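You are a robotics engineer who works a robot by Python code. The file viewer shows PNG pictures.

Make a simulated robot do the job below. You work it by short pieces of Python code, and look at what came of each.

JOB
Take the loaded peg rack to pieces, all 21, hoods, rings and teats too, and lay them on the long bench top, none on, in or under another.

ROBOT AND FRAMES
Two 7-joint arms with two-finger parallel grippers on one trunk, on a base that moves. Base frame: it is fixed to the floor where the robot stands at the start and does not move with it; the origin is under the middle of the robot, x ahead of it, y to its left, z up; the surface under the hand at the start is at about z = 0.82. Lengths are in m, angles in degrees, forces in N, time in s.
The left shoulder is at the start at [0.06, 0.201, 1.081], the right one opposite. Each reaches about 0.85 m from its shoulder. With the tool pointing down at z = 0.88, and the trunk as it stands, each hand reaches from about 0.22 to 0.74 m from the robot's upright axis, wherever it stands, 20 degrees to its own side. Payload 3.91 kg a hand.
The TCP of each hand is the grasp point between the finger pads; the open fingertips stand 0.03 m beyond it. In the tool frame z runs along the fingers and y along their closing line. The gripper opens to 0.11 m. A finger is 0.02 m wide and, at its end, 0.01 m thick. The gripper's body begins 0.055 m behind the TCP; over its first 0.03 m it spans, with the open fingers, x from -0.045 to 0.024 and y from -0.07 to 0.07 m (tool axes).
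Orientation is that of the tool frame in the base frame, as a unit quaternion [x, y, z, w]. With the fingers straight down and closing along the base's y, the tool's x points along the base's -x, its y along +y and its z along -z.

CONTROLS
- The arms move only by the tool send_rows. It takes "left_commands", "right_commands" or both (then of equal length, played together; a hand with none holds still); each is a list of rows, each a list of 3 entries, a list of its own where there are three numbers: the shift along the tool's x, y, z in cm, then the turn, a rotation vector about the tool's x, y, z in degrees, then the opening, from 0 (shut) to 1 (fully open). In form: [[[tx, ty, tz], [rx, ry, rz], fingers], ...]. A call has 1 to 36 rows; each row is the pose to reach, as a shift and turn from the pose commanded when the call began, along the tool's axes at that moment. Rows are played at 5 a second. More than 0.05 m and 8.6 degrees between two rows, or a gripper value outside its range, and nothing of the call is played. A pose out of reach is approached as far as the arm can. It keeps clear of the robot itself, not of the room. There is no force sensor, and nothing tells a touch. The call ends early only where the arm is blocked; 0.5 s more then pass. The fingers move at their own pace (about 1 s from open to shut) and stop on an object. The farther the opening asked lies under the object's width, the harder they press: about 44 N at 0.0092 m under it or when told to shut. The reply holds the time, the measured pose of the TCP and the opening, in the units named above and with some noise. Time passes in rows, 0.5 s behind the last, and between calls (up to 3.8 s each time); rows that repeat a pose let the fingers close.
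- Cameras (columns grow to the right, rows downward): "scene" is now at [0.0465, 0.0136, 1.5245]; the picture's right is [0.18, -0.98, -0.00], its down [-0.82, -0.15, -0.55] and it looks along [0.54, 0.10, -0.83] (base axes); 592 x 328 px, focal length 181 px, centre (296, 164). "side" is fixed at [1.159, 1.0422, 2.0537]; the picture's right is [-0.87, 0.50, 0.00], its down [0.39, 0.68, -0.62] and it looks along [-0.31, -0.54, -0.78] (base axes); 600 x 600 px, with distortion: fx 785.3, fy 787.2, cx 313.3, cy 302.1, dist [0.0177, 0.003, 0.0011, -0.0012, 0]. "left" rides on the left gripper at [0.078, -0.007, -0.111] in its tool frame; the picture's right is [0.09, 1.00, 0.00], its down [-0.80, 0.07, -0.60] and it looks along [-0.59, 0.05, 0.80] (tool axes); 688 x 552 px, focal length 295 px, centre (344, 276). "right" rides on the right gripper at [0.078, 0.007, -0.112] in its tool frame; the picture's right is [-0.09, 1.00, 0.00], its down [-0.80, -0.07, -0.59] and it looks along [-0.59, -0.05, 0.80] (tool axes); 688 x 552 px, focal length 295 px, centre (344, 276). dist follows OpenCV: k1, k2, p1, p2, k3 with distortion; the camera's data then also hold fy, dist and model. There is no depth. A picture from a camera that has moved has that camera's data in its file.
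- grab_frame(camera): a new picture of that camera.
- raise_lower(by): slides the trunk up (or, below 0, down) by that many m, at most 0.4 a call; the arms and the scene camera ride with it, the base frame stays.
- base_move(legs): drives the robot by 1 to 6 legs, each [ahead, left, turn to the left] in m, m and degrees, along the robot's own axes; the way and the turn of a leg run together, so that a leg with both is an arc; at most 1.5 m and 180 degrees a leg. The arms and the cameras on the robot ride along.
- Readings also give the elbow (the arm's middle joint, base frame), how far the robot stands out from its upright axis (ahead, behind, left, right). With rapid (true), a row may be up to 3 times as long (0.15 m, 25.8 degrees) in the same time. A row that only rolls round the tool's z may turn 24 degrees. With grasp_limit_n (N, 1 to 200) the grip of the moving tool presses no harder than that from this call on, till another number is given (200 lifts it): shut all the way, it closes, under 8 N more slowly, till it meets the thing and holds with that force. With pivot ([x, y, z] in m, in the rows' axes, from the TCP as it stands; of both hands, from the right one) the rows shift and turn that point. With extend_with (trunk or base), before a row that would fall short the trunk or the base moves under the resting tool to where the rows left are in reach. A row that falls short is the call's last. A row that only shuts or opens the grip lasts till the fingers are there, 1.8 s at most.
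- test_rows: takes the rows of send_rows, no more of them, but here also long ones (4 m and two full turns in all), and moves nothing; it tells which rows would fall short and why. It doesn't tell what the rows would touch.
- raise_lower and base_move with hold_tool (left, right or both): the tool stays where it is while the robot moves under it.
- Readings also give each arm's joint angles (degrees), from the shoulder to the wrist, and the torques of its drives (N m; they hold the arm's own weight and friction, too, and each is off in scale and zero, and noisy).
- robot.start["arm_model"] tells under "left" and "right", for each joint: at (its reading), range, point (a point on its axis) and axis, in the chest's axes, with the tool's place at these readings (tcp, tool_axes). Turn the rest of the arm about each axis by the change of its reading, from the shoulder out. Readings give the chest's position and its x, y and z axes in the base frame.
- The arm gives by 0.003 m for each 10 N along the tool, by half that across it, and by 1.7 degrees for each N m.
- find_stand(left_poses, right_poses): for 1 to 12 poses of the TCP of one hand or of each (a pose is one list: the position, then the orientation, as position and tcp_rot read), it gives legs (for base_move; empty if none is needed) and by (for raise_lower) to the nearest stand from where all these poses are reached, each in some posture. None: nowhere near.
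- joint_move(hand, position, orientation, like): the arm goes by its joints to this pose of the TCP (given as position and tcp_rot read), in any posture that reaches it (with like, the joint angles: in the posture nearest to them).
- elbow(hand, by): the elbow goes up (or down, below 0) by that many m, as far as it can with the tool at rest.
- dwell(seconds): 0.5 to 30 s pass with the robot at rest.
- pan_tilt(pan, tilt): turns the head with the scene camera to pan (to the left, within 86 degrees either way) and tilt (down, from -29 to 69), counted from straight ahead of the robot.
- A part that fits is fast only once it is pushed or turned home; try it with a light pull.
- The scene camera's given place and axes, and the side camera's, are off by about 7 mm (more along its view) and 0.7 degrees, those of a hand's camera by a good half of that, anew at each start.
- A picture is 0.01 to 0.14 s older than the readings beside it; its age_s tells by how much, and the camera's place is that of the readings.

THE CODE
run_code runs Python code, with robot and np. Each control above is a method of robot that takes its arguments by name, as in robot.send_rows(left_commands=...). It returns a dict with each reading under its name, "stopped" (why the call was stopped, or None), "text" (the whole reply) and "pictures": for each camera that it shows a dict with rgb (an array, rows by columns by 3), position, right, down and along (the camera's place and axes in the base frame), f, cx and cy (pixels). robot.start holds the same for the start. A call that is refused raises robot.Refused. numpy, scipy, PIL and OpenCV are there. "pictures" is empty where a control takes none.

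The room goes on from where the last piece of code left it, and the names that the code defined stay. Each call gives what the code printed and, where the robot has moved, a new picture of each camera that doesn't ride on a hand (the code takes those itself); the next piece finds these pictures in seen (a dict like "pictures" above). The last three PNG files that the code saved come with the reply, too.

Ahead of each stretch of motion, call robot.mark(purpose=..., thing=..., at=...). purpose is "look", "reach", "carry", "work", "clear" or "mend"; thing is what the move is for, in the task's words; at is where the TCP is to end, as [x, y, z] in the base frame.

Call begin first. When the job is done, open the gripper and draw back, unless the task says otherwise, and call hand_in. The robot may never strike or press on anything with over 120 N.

Request:
begin()

```text
The code runs in /workdir/runs/start0.
time: 0.0
left_position: [0.4201, 0.234, 1.1076]
left_tcp_rot: [0.0, 1.0, 0.0, -0.002]
left_gripper_width: 0.1098
left_joint angles: [-9.0, 11.4, -1.3, 97.8, -20.4, 74.6, 13.8]
left_joint torques: [-3.9, -6.48, 2.6, -7.93, -0.07, -0.06, 0.15]
left_elbow: [0.1265, 0.304, 1.3948]
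right_position: [0.4221, -0.1405, 1.0914]
right_tcp_rot: [0.001, 1.0, 0.0, 0.0]
right_gripper_width: 0.1101
right_joint angles: [5.5, 20.6, 32.3, 98.5, -29.8, 75.4, 36.6]
right_joint torques: [-3.04, -8.98, 3.37, -6.21, -0.11, -0.06, 0.0]
right_elbow: [0.1771, -0.3224, 1.3727]
trunk travel left (down, up): [-0.525, 0.065]
robot x, y, heading: [-0.0022, 0.0022, -0.1]
stands out: [0.475, 0.287, 0.372, 0.396]
chest position: [0.0017, 0.0005, 1.0805]
chest axes: [[1.0, 0.0, -0.0016], [0.0, 1.0, -0.0001], [0.0016, 0.0001, 1.0]]
head pan, tilt: [10.3, 56.3]
at 0 s; pictures: scene, side
```

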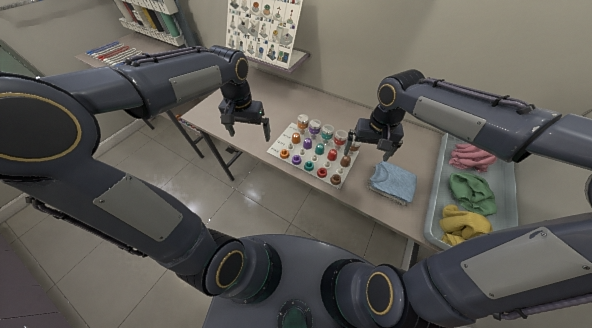

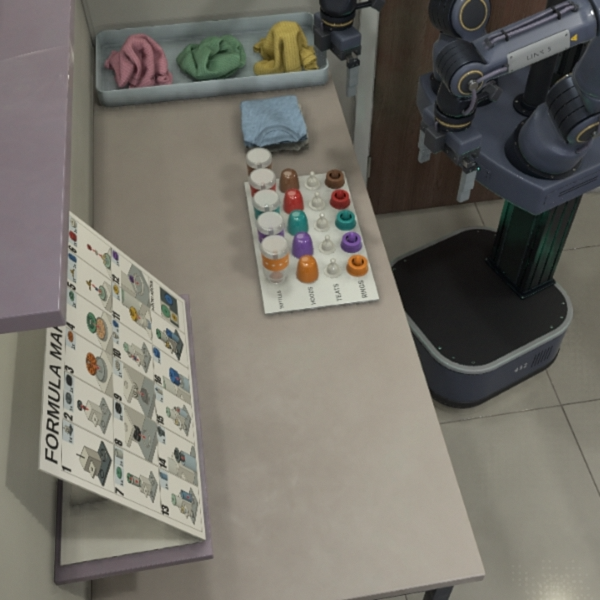

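```python
from PIL import Image
import cv2, json
print(robot.start.keys())
print(json.dumps(robot.start['arm_model'], default=lambda o: np.array(o).tolist()))
P={}
for c in ['scene','side','left','right']:
    r=robot.grab_frame(camera=c)
    P[c]=r['pictures'][c]
    print(c,{k:v for k,v in P[c].items() if k!='rgb'})
Image.fromarray(P['left']['rgb']).save('l.png')
Image.fromarray(P['right']['rgb']).save('r.png')
im=P['side']['rgb'][130:330,220:400]
Image.fromarray(cv2.resize(im,None,fx=5,fy=5,interpolation=cv2.INTER_CUBIC)).save('s.png')
```

```text
dict_keys(['stopped', 'text', 'time', 'left_position', 'left_tcp_rot', 'left_gripper_width', 'left_joint angles', 'left_joint torques', 'left_elbow', 'right_position', 'right_tcp_rot', 'right_gripper_width', 'right_joint angles', 'right_joint torques', 'right_elbow', 'trunk travel left (down, up)', 'robot x, y, heading', 'stands out', 'chest position', 'chest axes', 'head pan, tilt', 'pictures', 'arm_model'])
{"left": {"at": [-8.97, 11.39, -1.27, 97.79, -20.38, 74.57, 13.83], "range": [[-129.0, 129.0], [-84.0, 118.0], [-147.0, 147.0], [2.0, 152.0], [-164.0, 164.0], [-115.0, 115.0], [-172.0, 172.0]], "point": [[0.0585, 0.1461, -0.1508], [0.0583, 0.2013, 0.0003], [0.0779, 0.2324, 0.0948], [0.1237, 0.3051, 0.3153], [0.2172, 0.2821, 0.2889], [0.4159, 0.2332, 0.2329], [0.4161, 0.2332, 0.1629]], "axis": [[-0.0015, 0.3428, 0.9394], [0.1564, 0.9279, -0.3384], [-0.1936, -0.3071, -0.9318], [0.1348, 0.9324, -0.3353], [-0.9366, 0.2304, 0.2641], [0.2391, 0.971, 0.0006], [-0.0022, -0.0001, 1.0]], "slides": [false, false, false, false, false, false, false], "tcp": [0.4164, 0.2332, 0.0279], "tool_axes": [[-1.0, 0.0, -0.0022], [0.0, 1.0, 0.0001], [0.0022, 0.0001, -1.0]]}, "right": {"at": [5.5, 20.57, 32.28, 98.54, -29.82, 75.44, 36.59], "range":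 [[-129.0, 129.0], [-84.0, 118.0], [-147.0, 147.0], [2.0, 152.0], [-164.0, 164.0], [-115.0, 115.0], [-172.0, 172.0]], "point": [[0.0585, -0.1463, -0.1509], [0.0583, -0.2015, 0.0003], [0.0936, -0.2373, 0.0884], [0.176, -0.3208, 0.2938], [0.2537, -0.2632, 0.269], [0.4188, -0.1409, 0.2162], [0.419, -0.1409, 0.1462]], "axis": [[0.0015, 0.343, -0.9393], [0.0954, 0.935, 0.3416], [0.3483, -0.3528, 0.8685], [-0.4174, 0.7712, 0.4807], [0.7783, 0.5764, -0.249], [-0.5954, 0.8035, -0.0011], [0.0027, 0.0007, -1.0]], "slides": [false, false, false, false, false, false, false], "tcp": [0.4194, -0.1408, 0.0112], "tool_axes": [[-1.0, 0.0009, -0.0027], [0.0009, 1.0, 0.0007], [0.0027, 0.0007, -1.0]]}}
scene {'position': array([0.0465, 0.0136, 1.5245]), 'right': array([ 1.790e-01, -9.838e-01, -2.000e-04]), 'down': array([-0.8193, -0.149 , -0.5537]), 'along': array([ 0.5447,  0.0993, -0.8327]), 'f': 181.0, 'cx': 296.0, 'cy': 164.0, 'age_s': 0.039}
side {'position': array([1.159 , 1.0422, 2.0537]), 'right': array([-0.868 ,  0.4965,  0.    ]), 'down': array([ 0.3877,  0.6777, -0.6249]), 'along': array([-0.3103, -0.5424, -0.7807]), 'f': 785.3, 'cx': 313.3, 'cy': 302.1, 'fy': 787.2, 'dist': array([ 0.0177,  0.003 ,  0.0011, -0.0012,  0.    ]), 'model': 'radial', 'age_s': 0.041}
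left {'position': array([0.3426, 0.2277, 1.2192]), 'right': array([-8.88e-02,  9.96e-01, -4.00e-04]), 'down': array([0.8011, 0.0717, 0.5942]), 'along': array([ 0.5919,  0.0525, -0.8043]), 'f': 295.2, 'cx': 344.0, 'cy': 276.0, 'age_s': 0.048}
right {'position': array([ 0.3434, -0.1336,  1.2008]), 'right': array([8.770e-02, 9.961e-01, 7.000e-04]), 'down': array([ 0.8006, -0.0709,  0.5949]), 'along': array([ 0.5927, -0.0516, -0.8037]), 'f': 295.2, 'cx': 344.0, 'cy': 276.0, 'age_s': 0.041}
at 0 s; pictures: l.png, r.png, s.png
```

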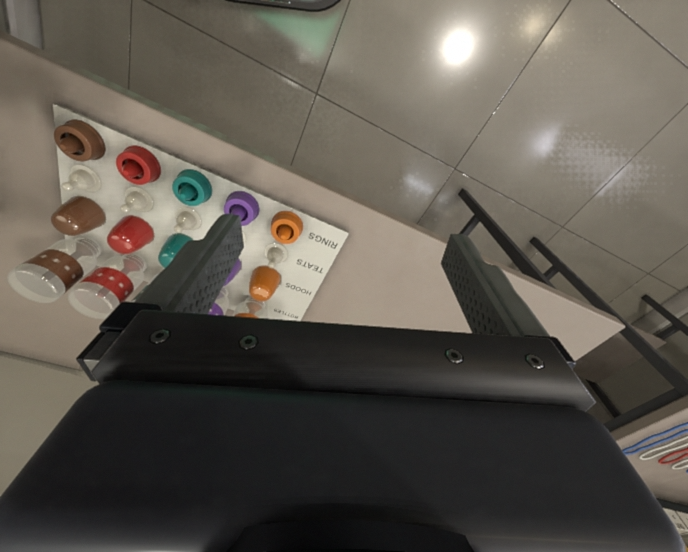

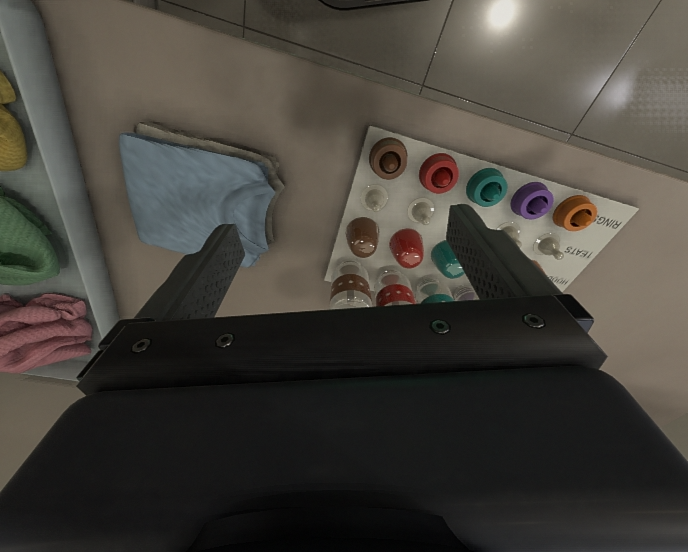

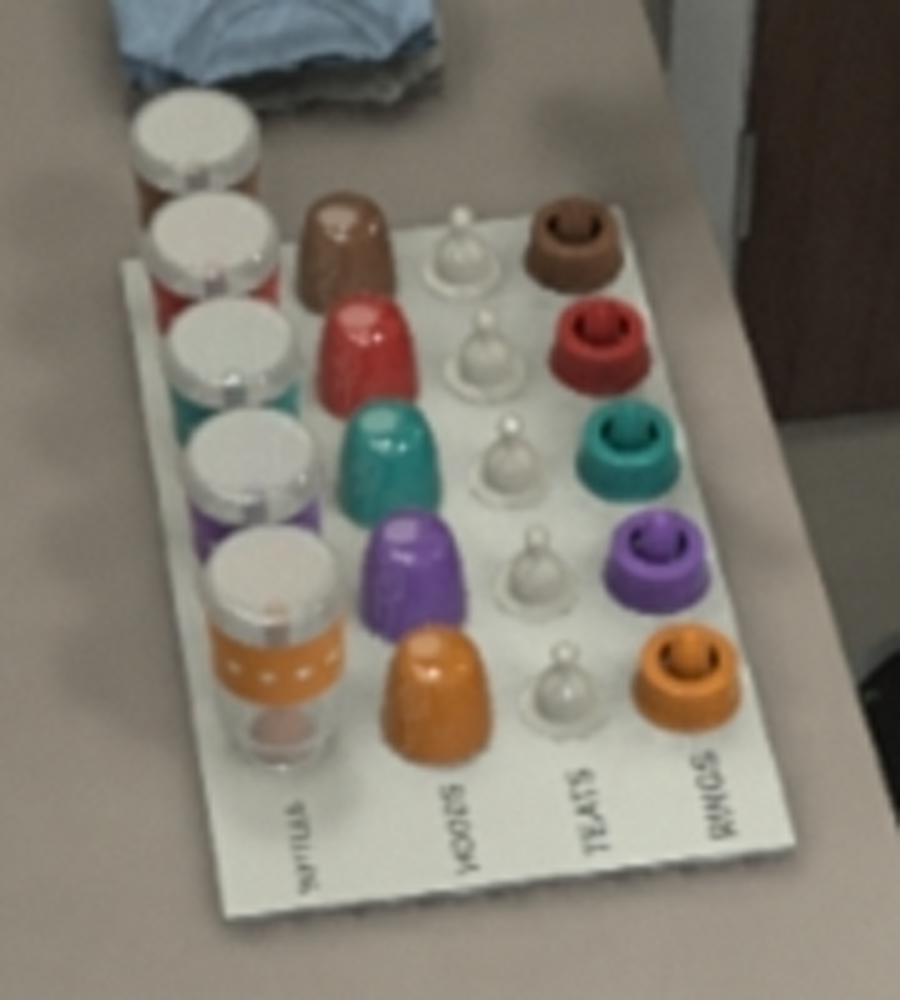

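```python
def crop(p,x0,y0,x1,y1,s,name,grid=True):
    im=p['rgb'] if isinstance(p,dict) else p
    c=cv2.resize(np.ascontiguousarray(im[y0:y1,x0:x1]),None,fx=s,fy=s,interpolation=cv2.INTER_CUBIC)
    if grid:
        st=20 if s>=3 else 50
        for x in range((x0//st+1)*st,x1,st):
            X=int((x-x0+0.5)*s); cv2.line(c,(X,0),(X,8),(255,255,0),1); cv2.putText(c,str(x),(X-12,20),0,0.4,(255,255,0),1)
        for y in range((y0//st+1)*st,y1,st):
            Y=int((y-y0+0.5)*s); cv2.line(c,(0,Y),(8,Y),(255,255,0),1); cv2.putText(c,str(y),(10,Y+4),0,0.4,(255,255,0),1)
    Image.fromarray(c).save(name)
crop(P['left'],0,80,360,340,4,'l.png')
crop(P['right'],310,110,650,320,4,'r.png')
crop(P['scene'],250,100,380,200,9,'s.png')
```

```text
at 0 s; pictures: l.png, r.png, s.png
```

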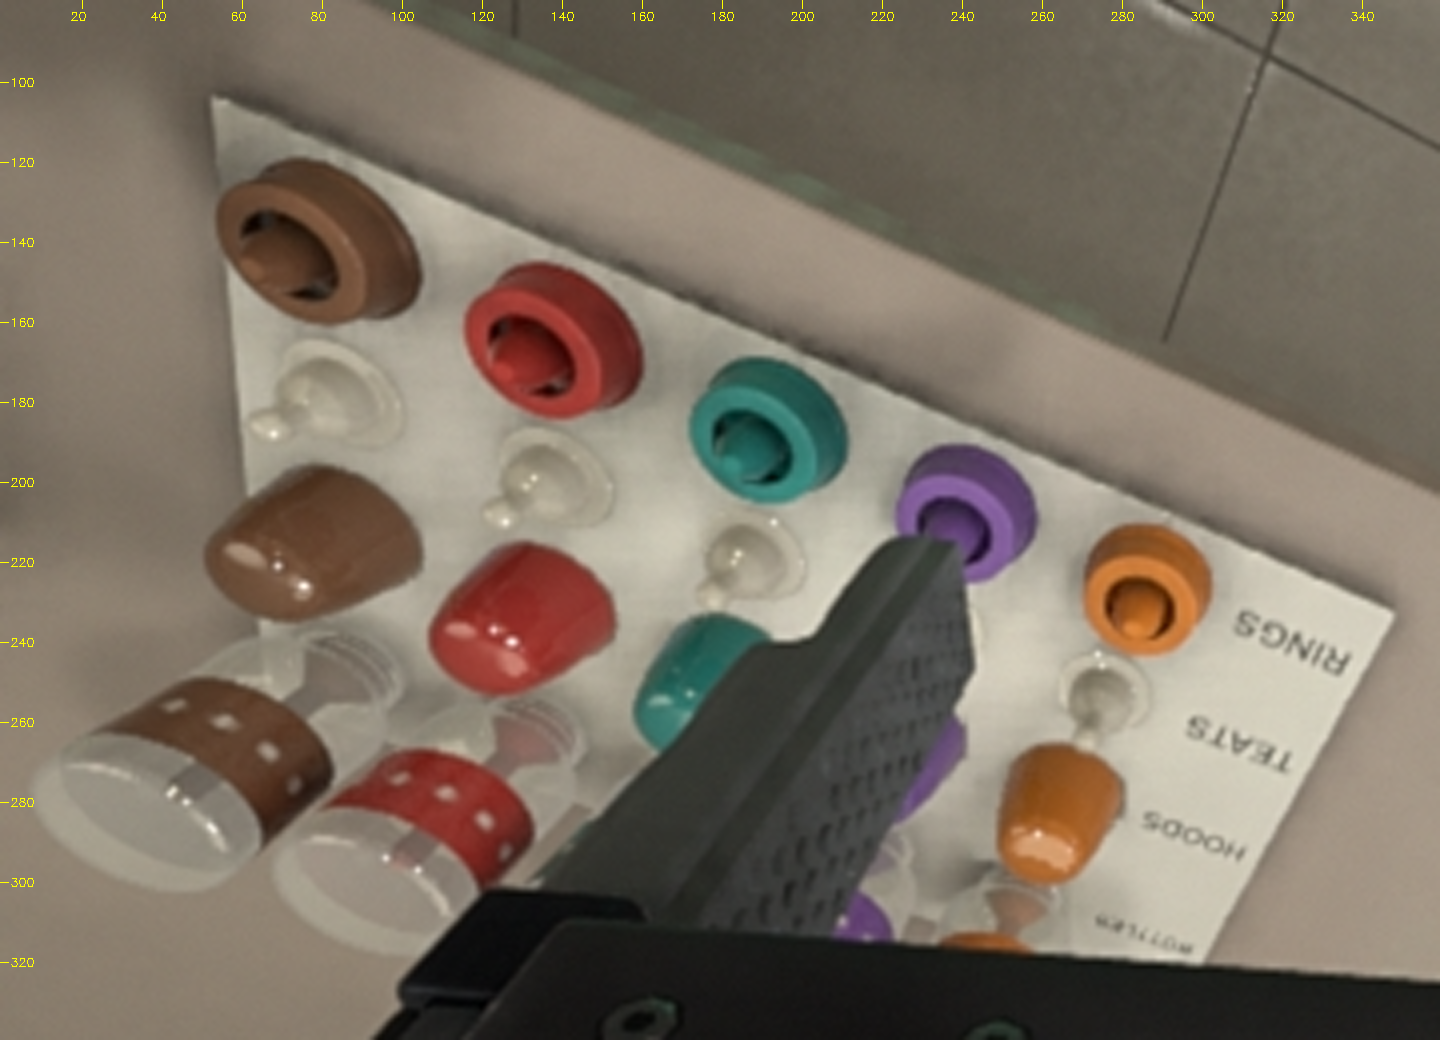

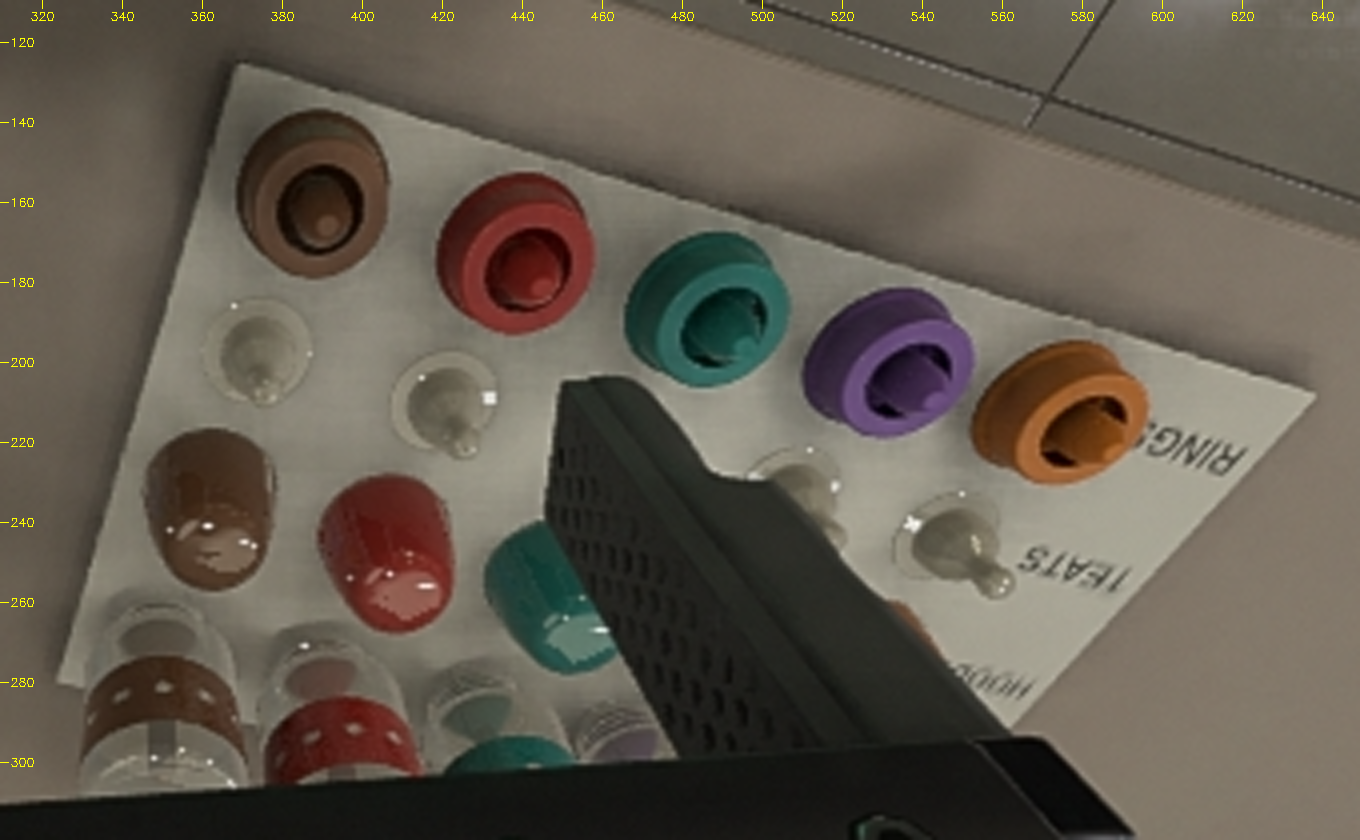

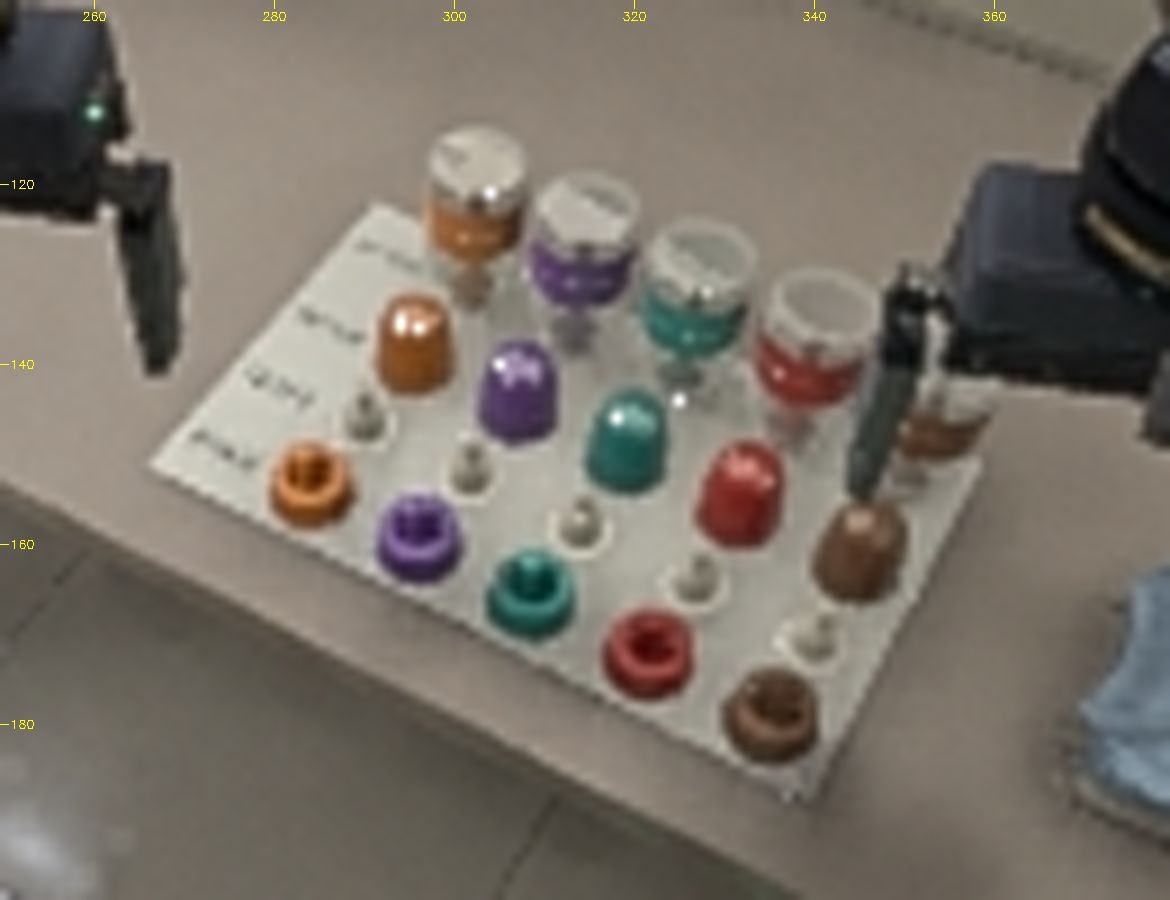

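```python
from scipy.spatial.transform import Rotation as Ro
from scipy.optimize import least_squares
def camR(p):
    R=np.array([p['right'],p['down'],p['along']],float)
    U,_,Vt=np.linalg.svd(R); return U@Vt
def proj(p,X):
    X=np.atleast_2d(X).astype(float); q=(X-p['position'])@camR(p).T
    x=q[:,0]/q[:,2]; y=q[:,1]/q[:,2]
    if 'dist' in p:
        k1,k2,p1,p2,k3=p['dist']; r2=x*x+y*y; d=1+k1*r2+k2*r2**2+k3*r2**3
        x,y=x*d+2*p1*x*y+p2*(r2+2*x*x), y*d+p1*(r2+2*y*y)+2*p2*x*y
    return np.c_[p['cx']+p['f']*x,p['cy']+p.get('fy',p['f'])*y]
def ray(p,uv):
    K=np.array([[p['f'],0,p['cx']],[0,p.get('fy',p['f']),p['cy']],[0,0,1]])
    n=cv2.undistortPoints(np.array([[uv]],float),K,np.array(p.get('dist',np.zeros(5)),float))[0,0]
    d=camR(p).T@np.array([n[0],n[1],1]); return d/np.linalg.norm(d)
def onz(p,uv,z):
    d=ray(p,uv); return p['position']+d*(z-p['position'][2])/d[2]
def tri(obs):
    A=np.zeros((3,3));b=np.zeros(3)
    for p,uv in obs:
        d=ray(p,uv);M=np.eye(3)-np.outer(d,d);A+=M;b+=M@p['position']
    X=np.linalg.solve(A,b); return X,[np.round(proj(p,X)[0]-uv,1) for p,uv in obs]
cl=lambda x,y:(x/4-.5,80+y/4-.5)
cr=lambda x,y:(310+x/4-.5,110+y/4-.5)
cs=lambda x,y:(220+x/5-.5,130+y/5-.5)
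ch=lambda x,y:(250+x/9-.5,100+y/9-.5)
OBS={'NR':dict(left=cl(213,96),right=cr(239,62),side=cs(620,205),scene=ch(803,803)),
'NL':dict(left=cl(1396,613),right=cr(1316,396),side=cs(796,846),scene=ch(149,465)),
'FR':dict(right=cr(57,683),side=cs(122,262),scene=ch(983,463)),
'FL':dict(side=cs(225,917),scene=ch(378,203)),
'teat0':dict(left=cl(268,426),right=cr(264,392),side=cs(461,217)),
'teat1':dict(left=cl(501,513),right=cr(462,443),side=cs(486,319)),
'teat2':dict(left=cl(712,596),side=cs(511,425)),
'teat4':dict(left=cl(1085,738),right=cr(996,581),side=cs(564,655)),
'peg0':dict(left=cl(254,265),right=cr(329,224)),
'peg1':dict(left=cl(507,371),right=cr(541,286)),
'peg2':dict(left=cl(733,466),right=cr(742,346)),
'peg4':dict(left=cl(1133,624),right=cr(1107,449)),
'ring0':dict(left=cl(289,252),right=cr(320,209),side=cs(575,220)),
'ring1':dict(left=cl(532,354),right=cr(528,269),side=cs(602,321)),
'ring2':dict(left=cl(751,448),right=cr(724,327),side=cs(630,425)),
'ring4':dict(left=cl(1140,608),right=cr(1084,432),side=cs(689,654)),
'bot0':dict(side=cs(194,127),left=cl(128,832)),
'bot1':dict(side=cs(213,232),scene=ch(820,305),left=cl(367,900)),
'bot2':dict(side=cs(232,339),scene=ch(703,255)),
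'bot3':dict(side=cs(252,451),scene=ch(588,205)),
'bot4':dict(side=cs(274,569),scene=ch(477,160)),
}
for k,o in OBS.items():
    X,e=tri([(P[c],uv) for c,uv in o.items()]); print(k,np.round(X,4),e)
    if 'left' in o and 'right' in o: print('    LR',np.round(tri([(P[c],o[c]) for c in ['left','right']])[0],4))
```

```text
NR [ 0.4137 -0.109   0.8231] [array([-2.7, -1.8]), array([0.8, 5. ]), array([2.3, 1.6]), array([1. , 0.1])]
    LR [ 0.4125 -0.1095  0.8194]
NL [0.5493 0.2513 0.8261] [array([-1. , -1.3]), array([-0.9,  5. ]), array([2.6, 0.8]), array([0.4, 0.3])]
    LR [0.5476 0.2529 0.8241]
FR [ 0.6325 -0.1919  0.8236] [array([-0.2,  2.7]), array([1.1, 0.9]), array([0.3, 0.5])]
FL [0.7688 0.1688 0.829 ] [array([0.7, 0.4]), array([ 0.2, -0.2])]
teat0 [ 0.5005 -0.1092  0.8552] [array([-2.4, -1.3]), array([-1.3,  3.4]), array([1.5, 1.3])]
    LR [ 0.4997 -0.1073  0.8537]
teat1 [ 0.5236 -0.0463  0.8557] [array([-2.1, -1.3]), array([-1.3,  3.4]), array([1.6, 1.3])]
    LR [ 0.5228 -0.0443  0.8541]
teat2 [0.5496 0.0161 0.8585] [array([-1.9,  0.7]), array([0.7, 1. ])]
teat4 [0.5933 0.1406 0.8577] [array([-0.7, -1.7]), array([-2.1,  4.3]), array([2.3, 0.8])]
    LR [0.5907 0.1423 0.8586]
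peg0 [ 0.4497 -0.0877  0.8557] [array([-0.6, -2.7]), array([0.1, 2.7])]
    LR [ 0.4497 -0.0877  0.8557]
peg1 [ 0.4737 -0.0253  0.8558] [array([-0.4, -3.1]), array([-0. ,  3.1])]
    LR [ 0.4737 -0.0253  0.8558]
peg2 [0.4972 0.037  0.8575] [array([-0.1, -3.1]), array([-0.1,  3.2])]
    LR [0.4972 0.037  0.8575]
peg4 [0.5426 0.1611 0.8575] [array([ 0.2, -2.8]), array([-0.1,  3. ])]
    LR [0.5426 0.1611 0.8575]
ring0 [ 0.4503 -0.0907  0.8442] [array([-4.2, -1.5]), array([-1.5,  4.2]), array([2. , 1.7])]
    LR [ 0.4495 -0.0885  0.841 ]
ring1 [ 0.4737 -0.028   0.845 ] [array([-3.7, -1.7]), array([-1.5,  4.5]), array([2.1, 1.6])]
    LR [ 0.473  -0.0255  0.8419]
ring2 [0.4971 0.0343 0.8466] [array([-3.1, -1.9]), array([-1.4,  4.7]), array([2.1, 1.5])]
    LR [0.4965 0.0369 0.8437]
ring4 [0.5437 0.1587 0.8472] [array([-2. , -1.7]), array([-1.7,  4.6]), array([2.5, 1.1])]
    LR [0.5426 0.1615 0.8453]
bot0 [ 0.6129 -0.1505  0.9261] [array([0.2, 0.9]), array([-2.1,  0.5])]
bot1 [ 0.6358 -0.0842  0.9273] [array([1.2, 1.3]), array([ 0.6, -0.2]), array([-0.7,  0.9])]
bot2 [ 0.6592 -0.0235  0.9286] [array([0.9, 0.8]), array([ 0.5, -0.3])]
bot3 [0.6826 0.0383 0.9302] [array([0.9, 0.7]), array([ 0.4, -0.3])]
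bot4 [0.7052 0.1001 0.9308] [array([1. , 0.7]), array([ 0.4, -0.3])]
at 0 s; pictures: none, as the robot has not moved
```

```python
def adj(p,d):
    q=dict(p); R=camR(p)@Ro.from_rotvec(d[3:]).as_matrix().T
    q['position']=p['position']+d[:3]; q['right'],q['down'],q['along']=R; return q
cams=['scene','side','left','right']
def U(th): return np.array([np.cos(th),np.sin(th),0]),np.array([-np.sin(th),np.cos(th),0])
def model(m):
    x,y,z,th,W,L,v0,pit,ur,ut,ub,hr,hp,ht,hb=m
    u,v=U(th);o=np.array([x,y,z]);Z=np.array([0,0,1.])
    M={'NR':o,'NL':o+L*v,'FR':o+W*u,'FL':o+W*u+L*v}
    for i in range(5):
        b=o+(v0+i*pit)*v
        M[f'ring{i}']=b+ur*u+hr*Z;M[f'peg{i}']=b+ur*u+hp*Z;M[f'teat{i}']=b+ut*u+ht*Z;M[f'bot{i}']=b+ub*u+hb*Z
    return M
def res(x):
    M=model(x[24:]);r=[]
    C={c:adj(P[c],x[6*i:6*i+6]) for i,c in enumerate(cams)}
    for k,o in OBS.items():
        for c,uv in o.items(): r+=list((proj(C[c],M[k])[0]-uv)/(0.5 if 'bot' not in k else 1.0))
    for i,c in enumerate(cams):
        s=1 if i<2 else .55
        r+=list(x[6*i:6*i+3]/(.005*s))+list(x[6*i+3:6*i+6]/np.radians(.5*s))
    return np.array(r)
x0=np.r_[np.zeros(24),.4125,-.1095,.823,-.36,.235,.385,.03,.0667,.027,.08,.2,.02,.033,.033,.105]
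s=least_squares(res,x0);print(np.round(s.x[:24].reshape(4,6)*[1e3,1e3,1e3,57.3,57.3,57.3],2));print(np.round(s.x[24:],4),np.degrees(s.x[27]),np.sqrt(np.mean(s.fun**2)))
print('sd',np.round(np.sqrt(np.diag(np.linalg.inv(s.jac.T@s.jac)))[24:],4))
C0={c:adj(P[c],s.x[6*i:6*i+6]) for i,c in enumerate(cams)}; BA0=s.x.copy()
TH=s.x[27];uu,vv=U(TH)
def W(u,v,z): return u*uu+v*vv+np.array([0,0,z])
def toUV(X): X=np.asarray(X); return np.array([X@uu,X@vv,X[...,2]]).T
for k,X in model(s.x[24:]).items(): print(k,np.round(toUV(X),4))
def topview(p,z,u0,u1,v0,v1,ppm,name=None):
    us=u1-np.arange(int((u1-u0)*ppm))/ppm; vs=v1-np.arange(int((v1-v0)*ppm))/ppm
    Ug,Vg=np.meshgrid(us,vs,indexing='ij')
    X=Ug[...,None]*uu+Vg[...,None]*vv+np.array([0,0,z])
    m=proj(p,X.reshape(-1,3)).reshape(*Ug.shape,2).astype(np.float32)
    im=cv2.remap(p['rgb'],m[...,0],m[...,1],cv2.INTER_CUBIC)
    for u in np.arange(np.ceil(u0*10)/10,u1,.1):
        y=int((u1-u)*ppm);cv2.line(im,(0,y),(12,y),(255,255,0),1);cv2.putText(im,'%.1f'%u,(14,y+4),0,.45,(255,255,0),1)
        for v in np.arange(np.ceil(v0*10)/10,v1,.1): cv2.circle(im,(int((v1-v)*ppm),y),1,(255,255,0),-1)
    for v in np.arange(np.ceil(v0*10)/10,v1,.1):
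        x=int((v1-v)*ppm);cv2.line(im,(x,0),(x,12),(255,255,0),1);cv2.putText(im,'%.1f'%v,(x-10,26),0,.45,(255,255,0),1)
    if name: Image.fromarray(im).save(name)
    return im
topview(C0['side'],.82,.25,1.1,-.6,1.2,750,'a.png');topview(C0['scene'],.82,.25,1.1,-.6,1.2,750,'b.png');
```

```text
[[ 1.07 -1.97 -0.97 -0.08  0.2   0.09]
 [-0.78  0.87  2.51  0.08 -0.07 -0.29]
 [-2.84 -1.44  0.48 -0.11  0.15  0.13]
 [ 2.75  1.78 -0.95  0.14 -0.13 -0.36]]
[ 0.4118 -0.1076  0.8253 -0.363   0.2318  0.3838  0.0322  0.066   0.0273
  0.0797  0.1971  0.0219  0.035   0.0335  0.1017] -20.798287292182536 0.5749257561322393
sd [0.0022 0.0023 0.0028 0.0029 0.0011 0.0016 0.0005 0.0003 0.0004 0.0005
 0.0011 0.0006 0.0007 0.0006 0.001 ]
NR [0.4232 0.0457 0.8253]
NL [0.4232 0.4295 0.8253]
FR [0.655  0.0457 0.8253]
FL [0.655  0.4295 0.8253]
ring0 [0.4504 0.0778 0.8472]
peg0 [0.4504 0.0778 0.8603]
teat0 [0.5029 0.0778 0.8587]
bot0 [0.6202 0.0778 0.927 ]
ring1 [0.4504 0.1438 0.8472]
peg1 [0.4504 0.1438 0.8603]
teat1 [0.5029 0.1438 0.8587]
bot1 [0.6202 0.1438 0.927 ]
ring2 [0.4504 0.2098 0.8472]
peg2 [0.4504 0.2098 0.8603]
teat2 [0.5029 0.2098 0.8587]
bot2 [0.6202 0.2098 0.927 ]
ring3 [0.4504 0.2758 0.8472]
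peg3 [0.4504 0.2758 0.8603]
teat3 [0.5029 0.2758 0.8587]
bot3 [0.6202 0.2758 0.927 ]
ring4 [0.4504 0.3418 0.8472]
peg4 [0.4504 0.3418 0.8603]
teat4 [0.5029 0.3418 0.8587]
bot4 [0.6202 0.3418 0.927 ]
at 0 s; pictures: a.png, b.png
```

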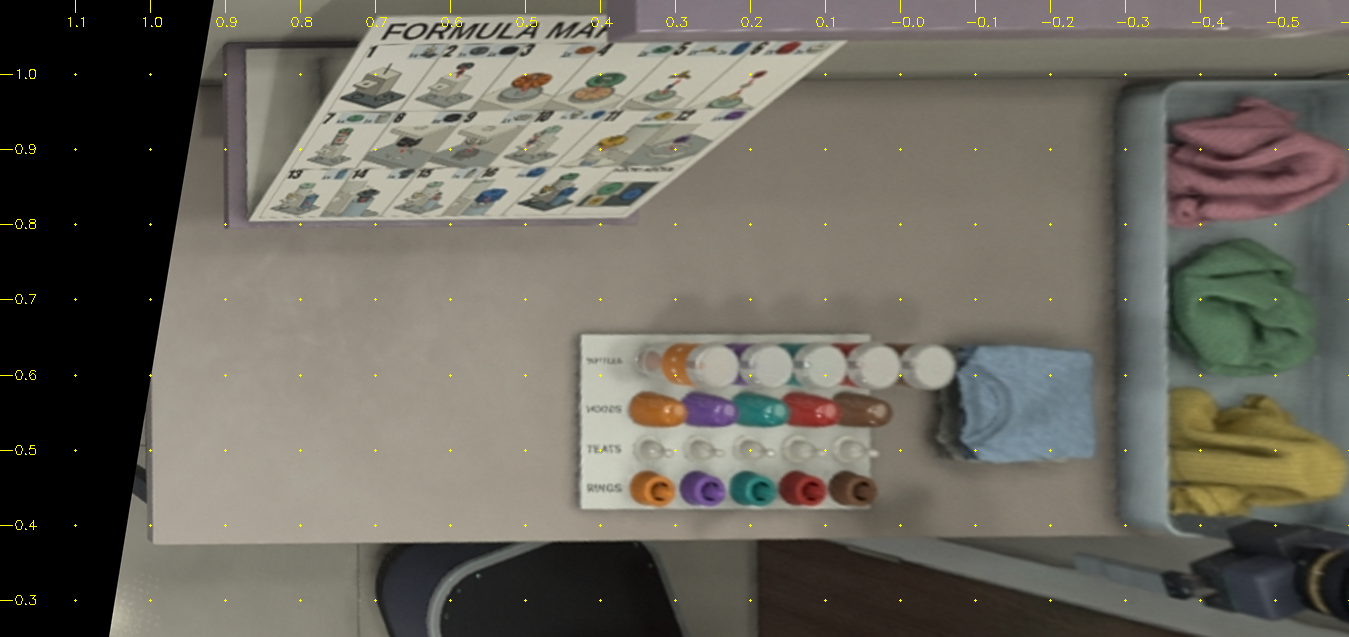

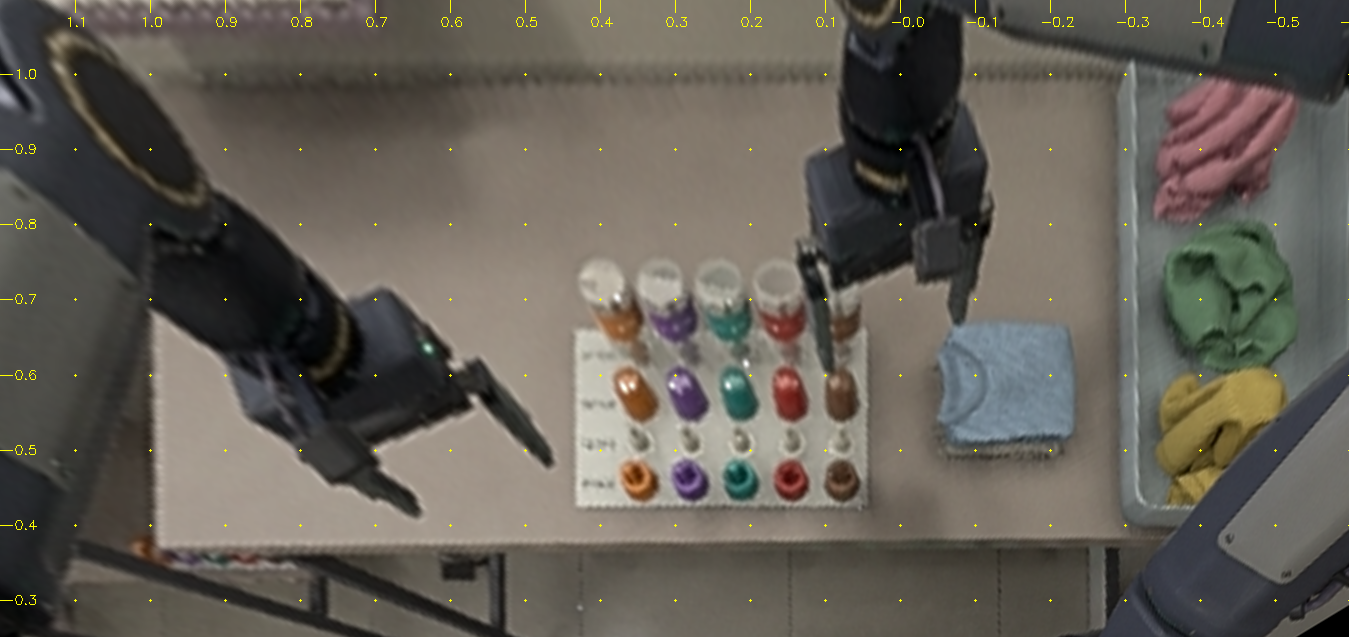

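```python
AM=robot.start['arm_model']
def fk(hand,q,full=False):
    m=AM[hand];R=np.eye(3);t=np.zeros(3);pts=[]
    for i in range(7):
        a=np.array(m['axis'][i]);a=a/np.linalg.norm(a);p=np.array(m['point'][i])
        pts.append(R@p+t)
        Ri=Ro.from_rotvec(a*np.radians(q[i]-m['at'][i])).as_matrix()
        t=t+R@(p-Ri@p);R=R@Ri
    T=R@np.array(m['tcp'])+t;A=R@np.array(m['tool_axes']).T
    return (T,A,np.array(pts)) if full else (T,A)
def ik(hand,pos,A,q0=None):
    m=AM[hand];rg=np.array(m['range']);q0=np.array(m['at'] if q0 is None else q0,float)
    def f(q):
        T,B=fk(hand,q);return np.r_[(T-pos)*1000,Ro.from_matrix(B@A.T).as_rotvec()*300,(q-q0)*0.01]
    s=least_squares(f,np.clip(q0,rg[:,0]+3,rg[:,1]-3),bounds=(rg[:,0]+2,rg[:,1]-2))
    return s.x,np.linalg.norm(s.fun[:6])
def Rdown(yaw): return Ro.from_euler('z',yaw,degrees=True).as_matrix()@np.diag([-1.,1,-1])
bu,bv=0.10,0.28
for hand,pts in [('right',[(.62,.078,.915),(.62,.342,.915),(.62,.342,1.03),(.73,.34,.91),(.73,.34,1.03),(.73,.02,.91),(.73,.02,1.03)]),('left',[(.62,.078,.915),(.62,.078,1.03),(.555,.078,.87),(.45,.078,.86),(.45,.342,.86),(.62,.5,.86),(.62,.8,.86),(.46,.5,.86),(.46,.8,.86),(.72,.5,.91),(.72,.8,.91)])]:
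    for p in pts:
        for yaw in (90,-90):
            q,e=ik(hand,np.array([p[0]-bu,p[1]-bv,p[2]-1.0805]),Rdown(yaw));print(hand,p,yaw,np.round(q),round(e,1))
crop(P['scene'],200,0,330,100,9,'a.png')
crop(P['side'],0,200,300,600,3,'b.png')
```

```text
right (0.62, 0.078, 0.915) 90 [ 22.  49.  36.  89. -54.  64. -54.] 0.0
right (0.62, 0.078, 0.915) -90 [ -0.  43.   2.  89. -28.  52. 110.] 0.0
right (0.62, 0.342, 0.915) 90 [-12.  68.  34.  70. -52.  70. -32.] 0.0
right (0.62, 0.342, 0.915) -90 [-27.  63.   4.  70. -24.  60. 134.] 0.0
right (0.62, 0.342, 1.03) 90 [-15.  59.  38.  63. -47.  84. -36.] 0.0
right (0.62, 0.342, 1.03) -90 [-28.  55.  10.  63. -25.  76. 134.] 0.0
right (0.73, 0.34, 0.91) 90 [-18.  83.  28.  29. -47.  83. -55.] 0.0
right (0.73, 0.34, 0.91) -90 [-21.  82.  13.  29. -32.  80. 122.] 0.0
right (0.73, 0.34, 1.03) 90 [-25.  81.  25.  10. -43. 100. -62.] 0.0
right (0.73, 0.34, 1.03) -90 [-26.  80.  19.  10. -37.  99. 118.] 0.0
right (0.73, 0.02, 0.91) 90 [ 18.  62.  32.  55. -51.  74. -74.] 0.0
right (0.73, 0.02, 0.91) -90 [  8.  59.   8.  55. -29.  68.  98.] 0.0
right (0.73, 0.02, 1.03) 90 [ 13.  54.  34.  47. -47.  88. -77.] 0.0
right (0.73, 0.02, 1.03) -90 [  5.  52.  12.  48. -29.  83.  96.] 0.0
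left (0.62, 0.078, 0.915) 90 [-44.  82. -11.  38.  -4.  74. 133.] 0.0
left (0.62, 0.078, 0.915) -90 [-37.  82.  12.  38. -28.  76. -40.] 0.0
left (0.62, 0.078, 1.03) 90 [-45.  77.  -8.  27.  -7.  90. 133.] 0.0
left (0.62, 0.078, 1.03) -90 [-41.  77.  10.  27. -24.  91. -43.] 0.0
left (0.555, 0.078, 0.87) 90 [-52.  78. -17.  59.   3.  59. 134.] 0.0
left (0.555, 0.078, 0.87) -90 [-37.  77.  14.  59. -33.  63. -28.] 0.0
left (0.45, 0.078, 0.86) 90 [-66.  72. -21.  80.  13.  47. 135.] 0.0
left (0.45, 0.078, 0.86) -90 [-41.  71.  16.  80. -37.  52. -12.] 0.0
left (0.45, 0.342, 0.86) 90 [-52.  52. -34. 120.  21.  24.  97.] 0.0
left (0.45, 0.342, 0.86) -90 [-13.  46.  12. 120. -53.  35. -18.] 0.0
left (0.62, 0.5, 0.86) 90 [-15.  52. -27.  89.   2.  41.  87.] 0.0
left (0.62, 0.5, 0.86) -90 [ 12.  50.  13.  89. -42.  49. -63.] 0.0
left (0.62, 0.8, 0.86) 90 [ 25.  52. -17.  61.  -3.  57.  57.] 0.0
left (0.62, 0.8, 0.86) -90 [  40.   52.   14.   61.  -32.   61. -108.] 0.0
left (0.46, 0.5, 0.86) 90 [-27.  41. -38. 125.  11.  21.  76.] 0.0
left (0.46, 0.5, 0.86) -90 [ 12.  34.   9. 125. -54.  31. -46.] 0.0
left (0.46, 0.8, 0.86) 90 [ 28.  35. -25.  95.   0.  38.  43.] 0.0
left (0.46, 0.8, 0.86) -90 [  56.   33.   15.   95.  -34.   43. -111.] 0.0
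left (0.72, 0.5, 0.91) 90 [ -8.  59. -19.  60.  -5.  62.  91.] 0.0
left (0.72, 0.5, 0.91) -90 [  7.  58.  13.  60. -34.  67. -75.] 0.0
left (0.72, 0.8, 0.91) 90 [ 27.  72.  -4.  12. -14.  87.  62.] 0.0
left (0.72, 0.8, 0.91) -90 [  28.   72.    5.   12.  -22.   87. -117.] 0.0
at 0 s; pictures: a.png, b.png
```

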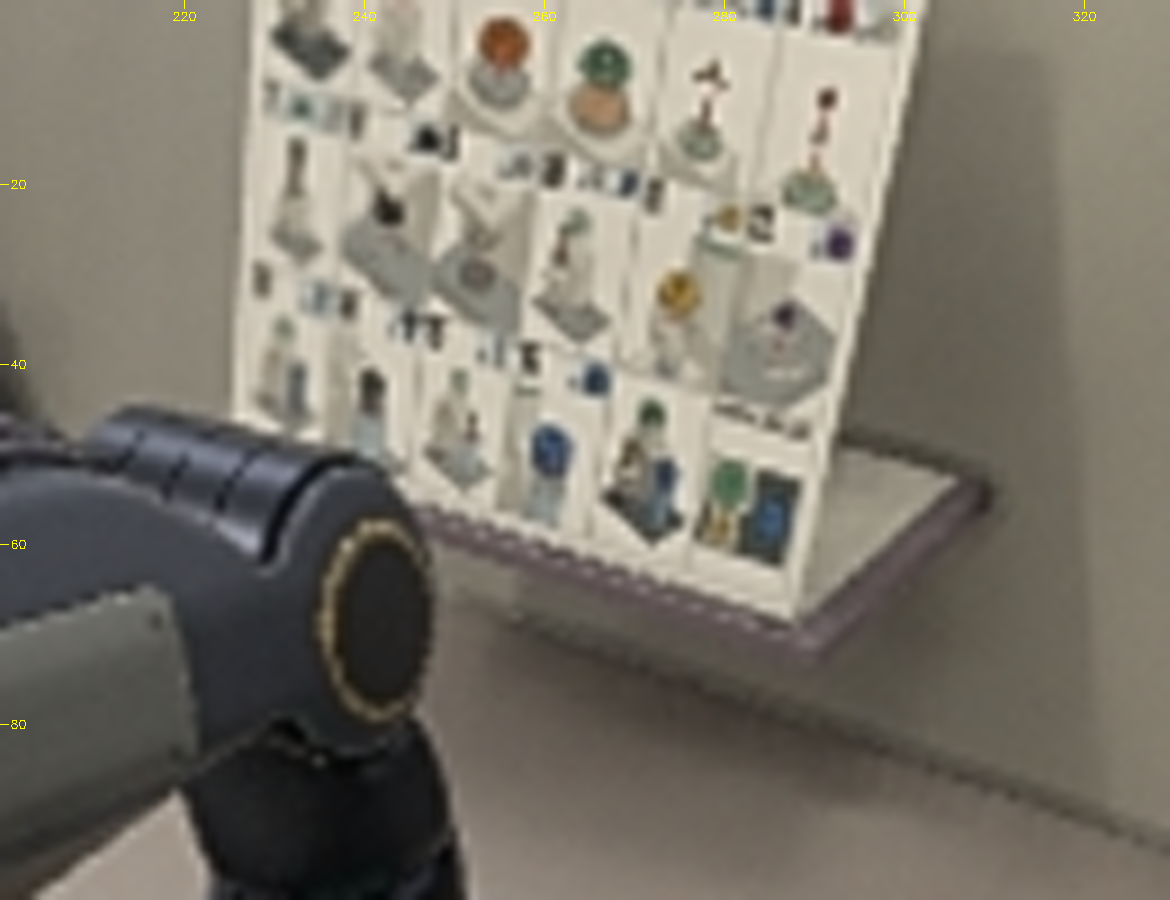

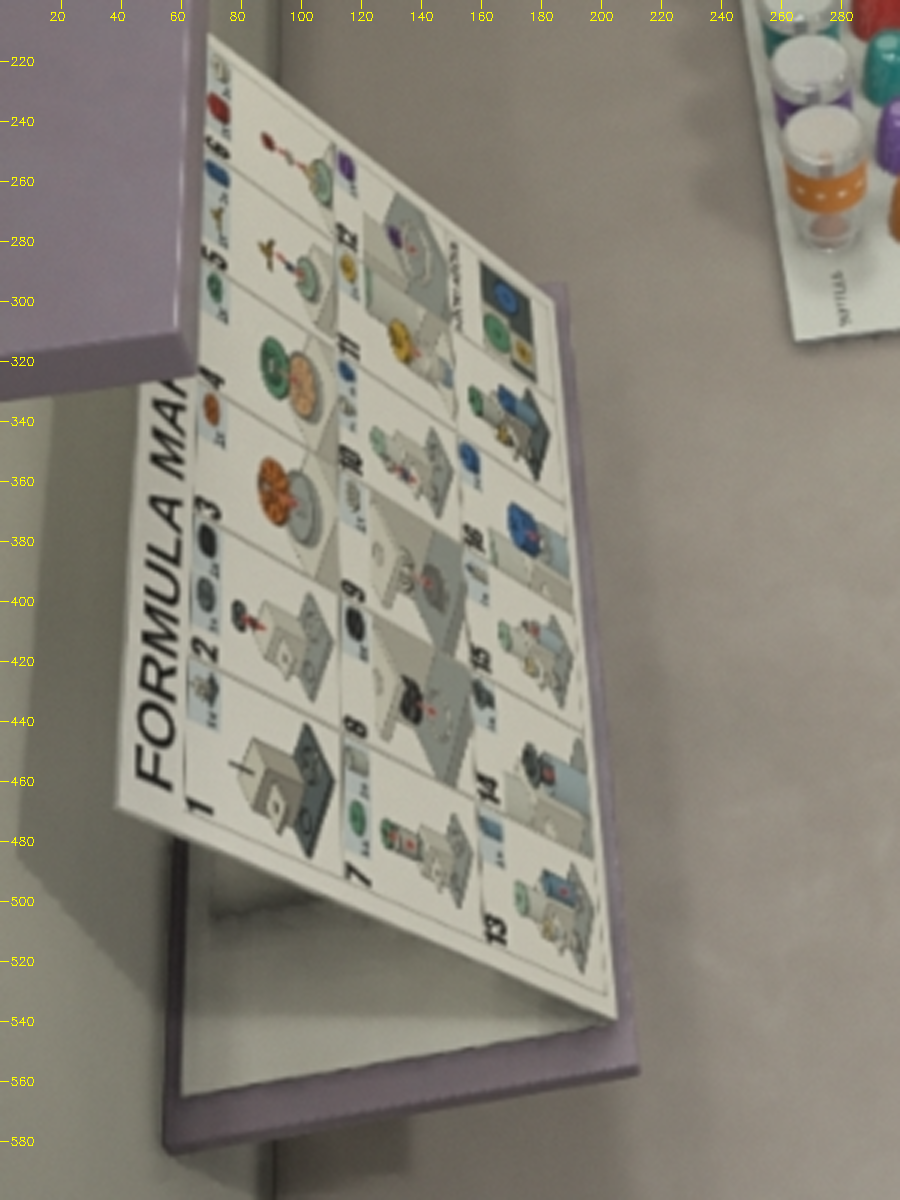

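```python
print('poster corner',toUV(tri([(C0['side'],(185.3,299.5)),(C0['scene'],(287.7,68))])[0]))
LOG=[]
def rd(r): 
    for k in ['stopped','time','left_position','left_tcp_rot','left_gripper_width','left_joint angles','right_position','right_tcp_rot','right_gripper_width','right_joint angles','robot x, y, heading','chest position']:
        if k in r: print(k,r[k])
tgt=W(.10,.27,0)[:2]-np.array([-.002,.002]); th=TH
V=np.array([[np.sin(th)/th,-(1-np.cos(th))/th],[(1-np.cos(th))/th,np.sin(th)/th]])
leg=np.linalg.solve(V,tgt);print(leg)
robot.mark(purpose='reach',thing='bottles on the peg rack',at=W(.52,.13,1.09).tolist())
r=robot.base_move(legs=[[float(leg[0]),float(leg[1]),float(np.degrees(th))]]);print(r['text'])
P1={};R1={}
for c in cams:
    R1[c]=robot.grab_frame(camera=c);P1[c]=R1[c]['pictures'][c]
Image.fromarray(P1['left']['rgb']).save('l.png');Image.fromarray(P1['right']['rgb']).save('r.png')
print(R1['left']['text'])
```

```text
poster corner [0.7932644  0.53435137 1.02698793]
[0.15024531 0.24726377]
time: 2.0
left_position: [0.6664, 0.2822, 1.1077]
left_tcp_rot: [0.179, 0.984, 0.0, 0.0]
left_gripper_width: 0.1098
left_joint angles: [-9.0, 11.3, -1.2, 97.8, -20.4, 74.7, 13.9]
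left_joint torques: [-3.23, -5.85, 2.16, -8.24, -0.04, -0.17, 0.12]
left_elbow: [0.4186, 0.454, 1.3949]
right_position: [0.5363, -0.0695, 1.0912]
right_tcp_rot: [0.18, 0.984, 0.0, 0.0]
right_gripper_width: 0.1101
right_joint angles: [5.6, 20.4, 32.3, 98.6, -29.7, 75.5, 36.6]
right_joint torques: [-3.73, -8.62, 3.21, -6.31, -0.19, 0.04, 0.08]
right_elbow: [0.2444, -0.1484, 1.3709]
trunk travel left (down, up): [-0.525, 0.065]
robot x, y, heading: [0.1924, 0.2124, -20.7]
stands out: [0.474, 0.287, 0.371, 0.397]
chest position: [0.194, 0.2124, 1.0815]
chest axes: [[0.9356, -0.3529, -0.0009], [0.3529, 0.9356, 0.0006], [0.0007, -0.0009, 1.0]]
head pan, tilt: [10.3, 56.3]
taken
at 2 s; pictures: scene, side, l.png, r.png
```

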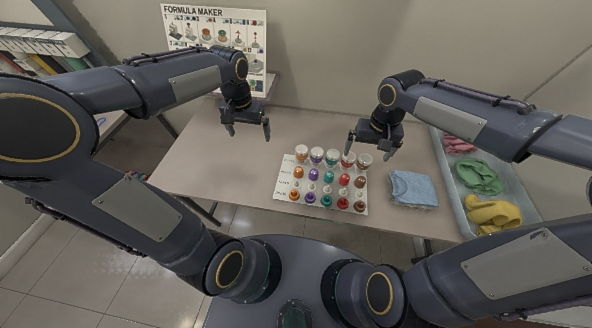

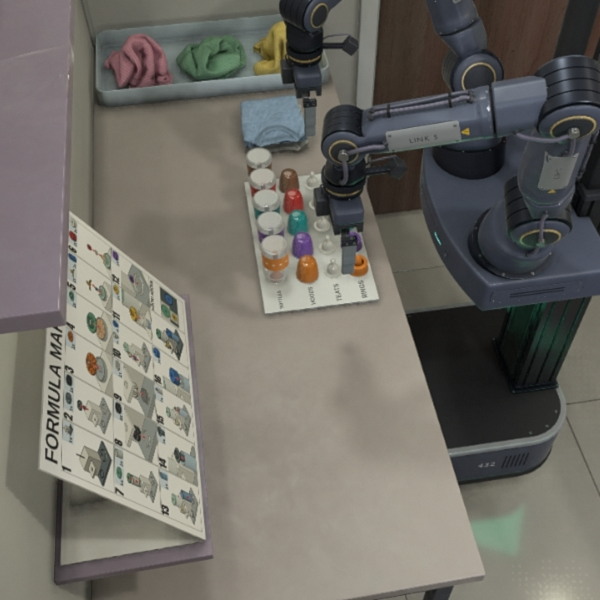

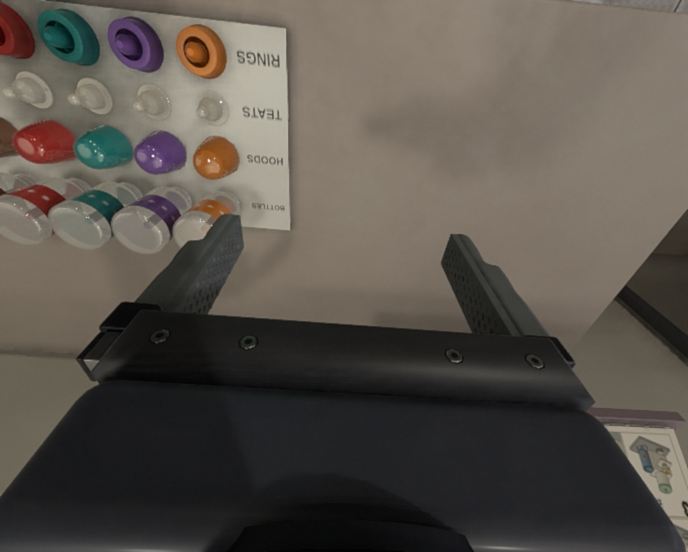

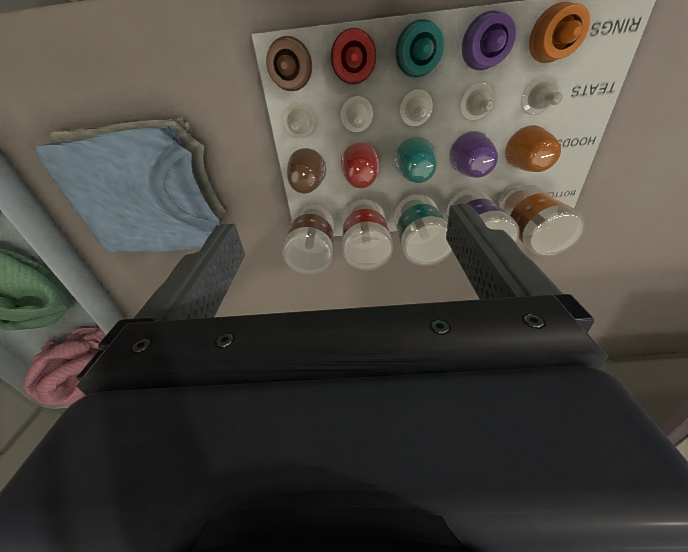

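```python
print(R1['left'].keys())
crop(P1['left'],0,0,320,270,4,'l.png');crop(P1['right'],240,0,460,280,5,'r.png');crop(P1['right'],440,0,660,280,5,'r2.png')
```

```text
dict_keys(['stopped', 'text', 'taken', 'pictures'])
at 2 s; pictures: l.png, r.png, r2.png
```

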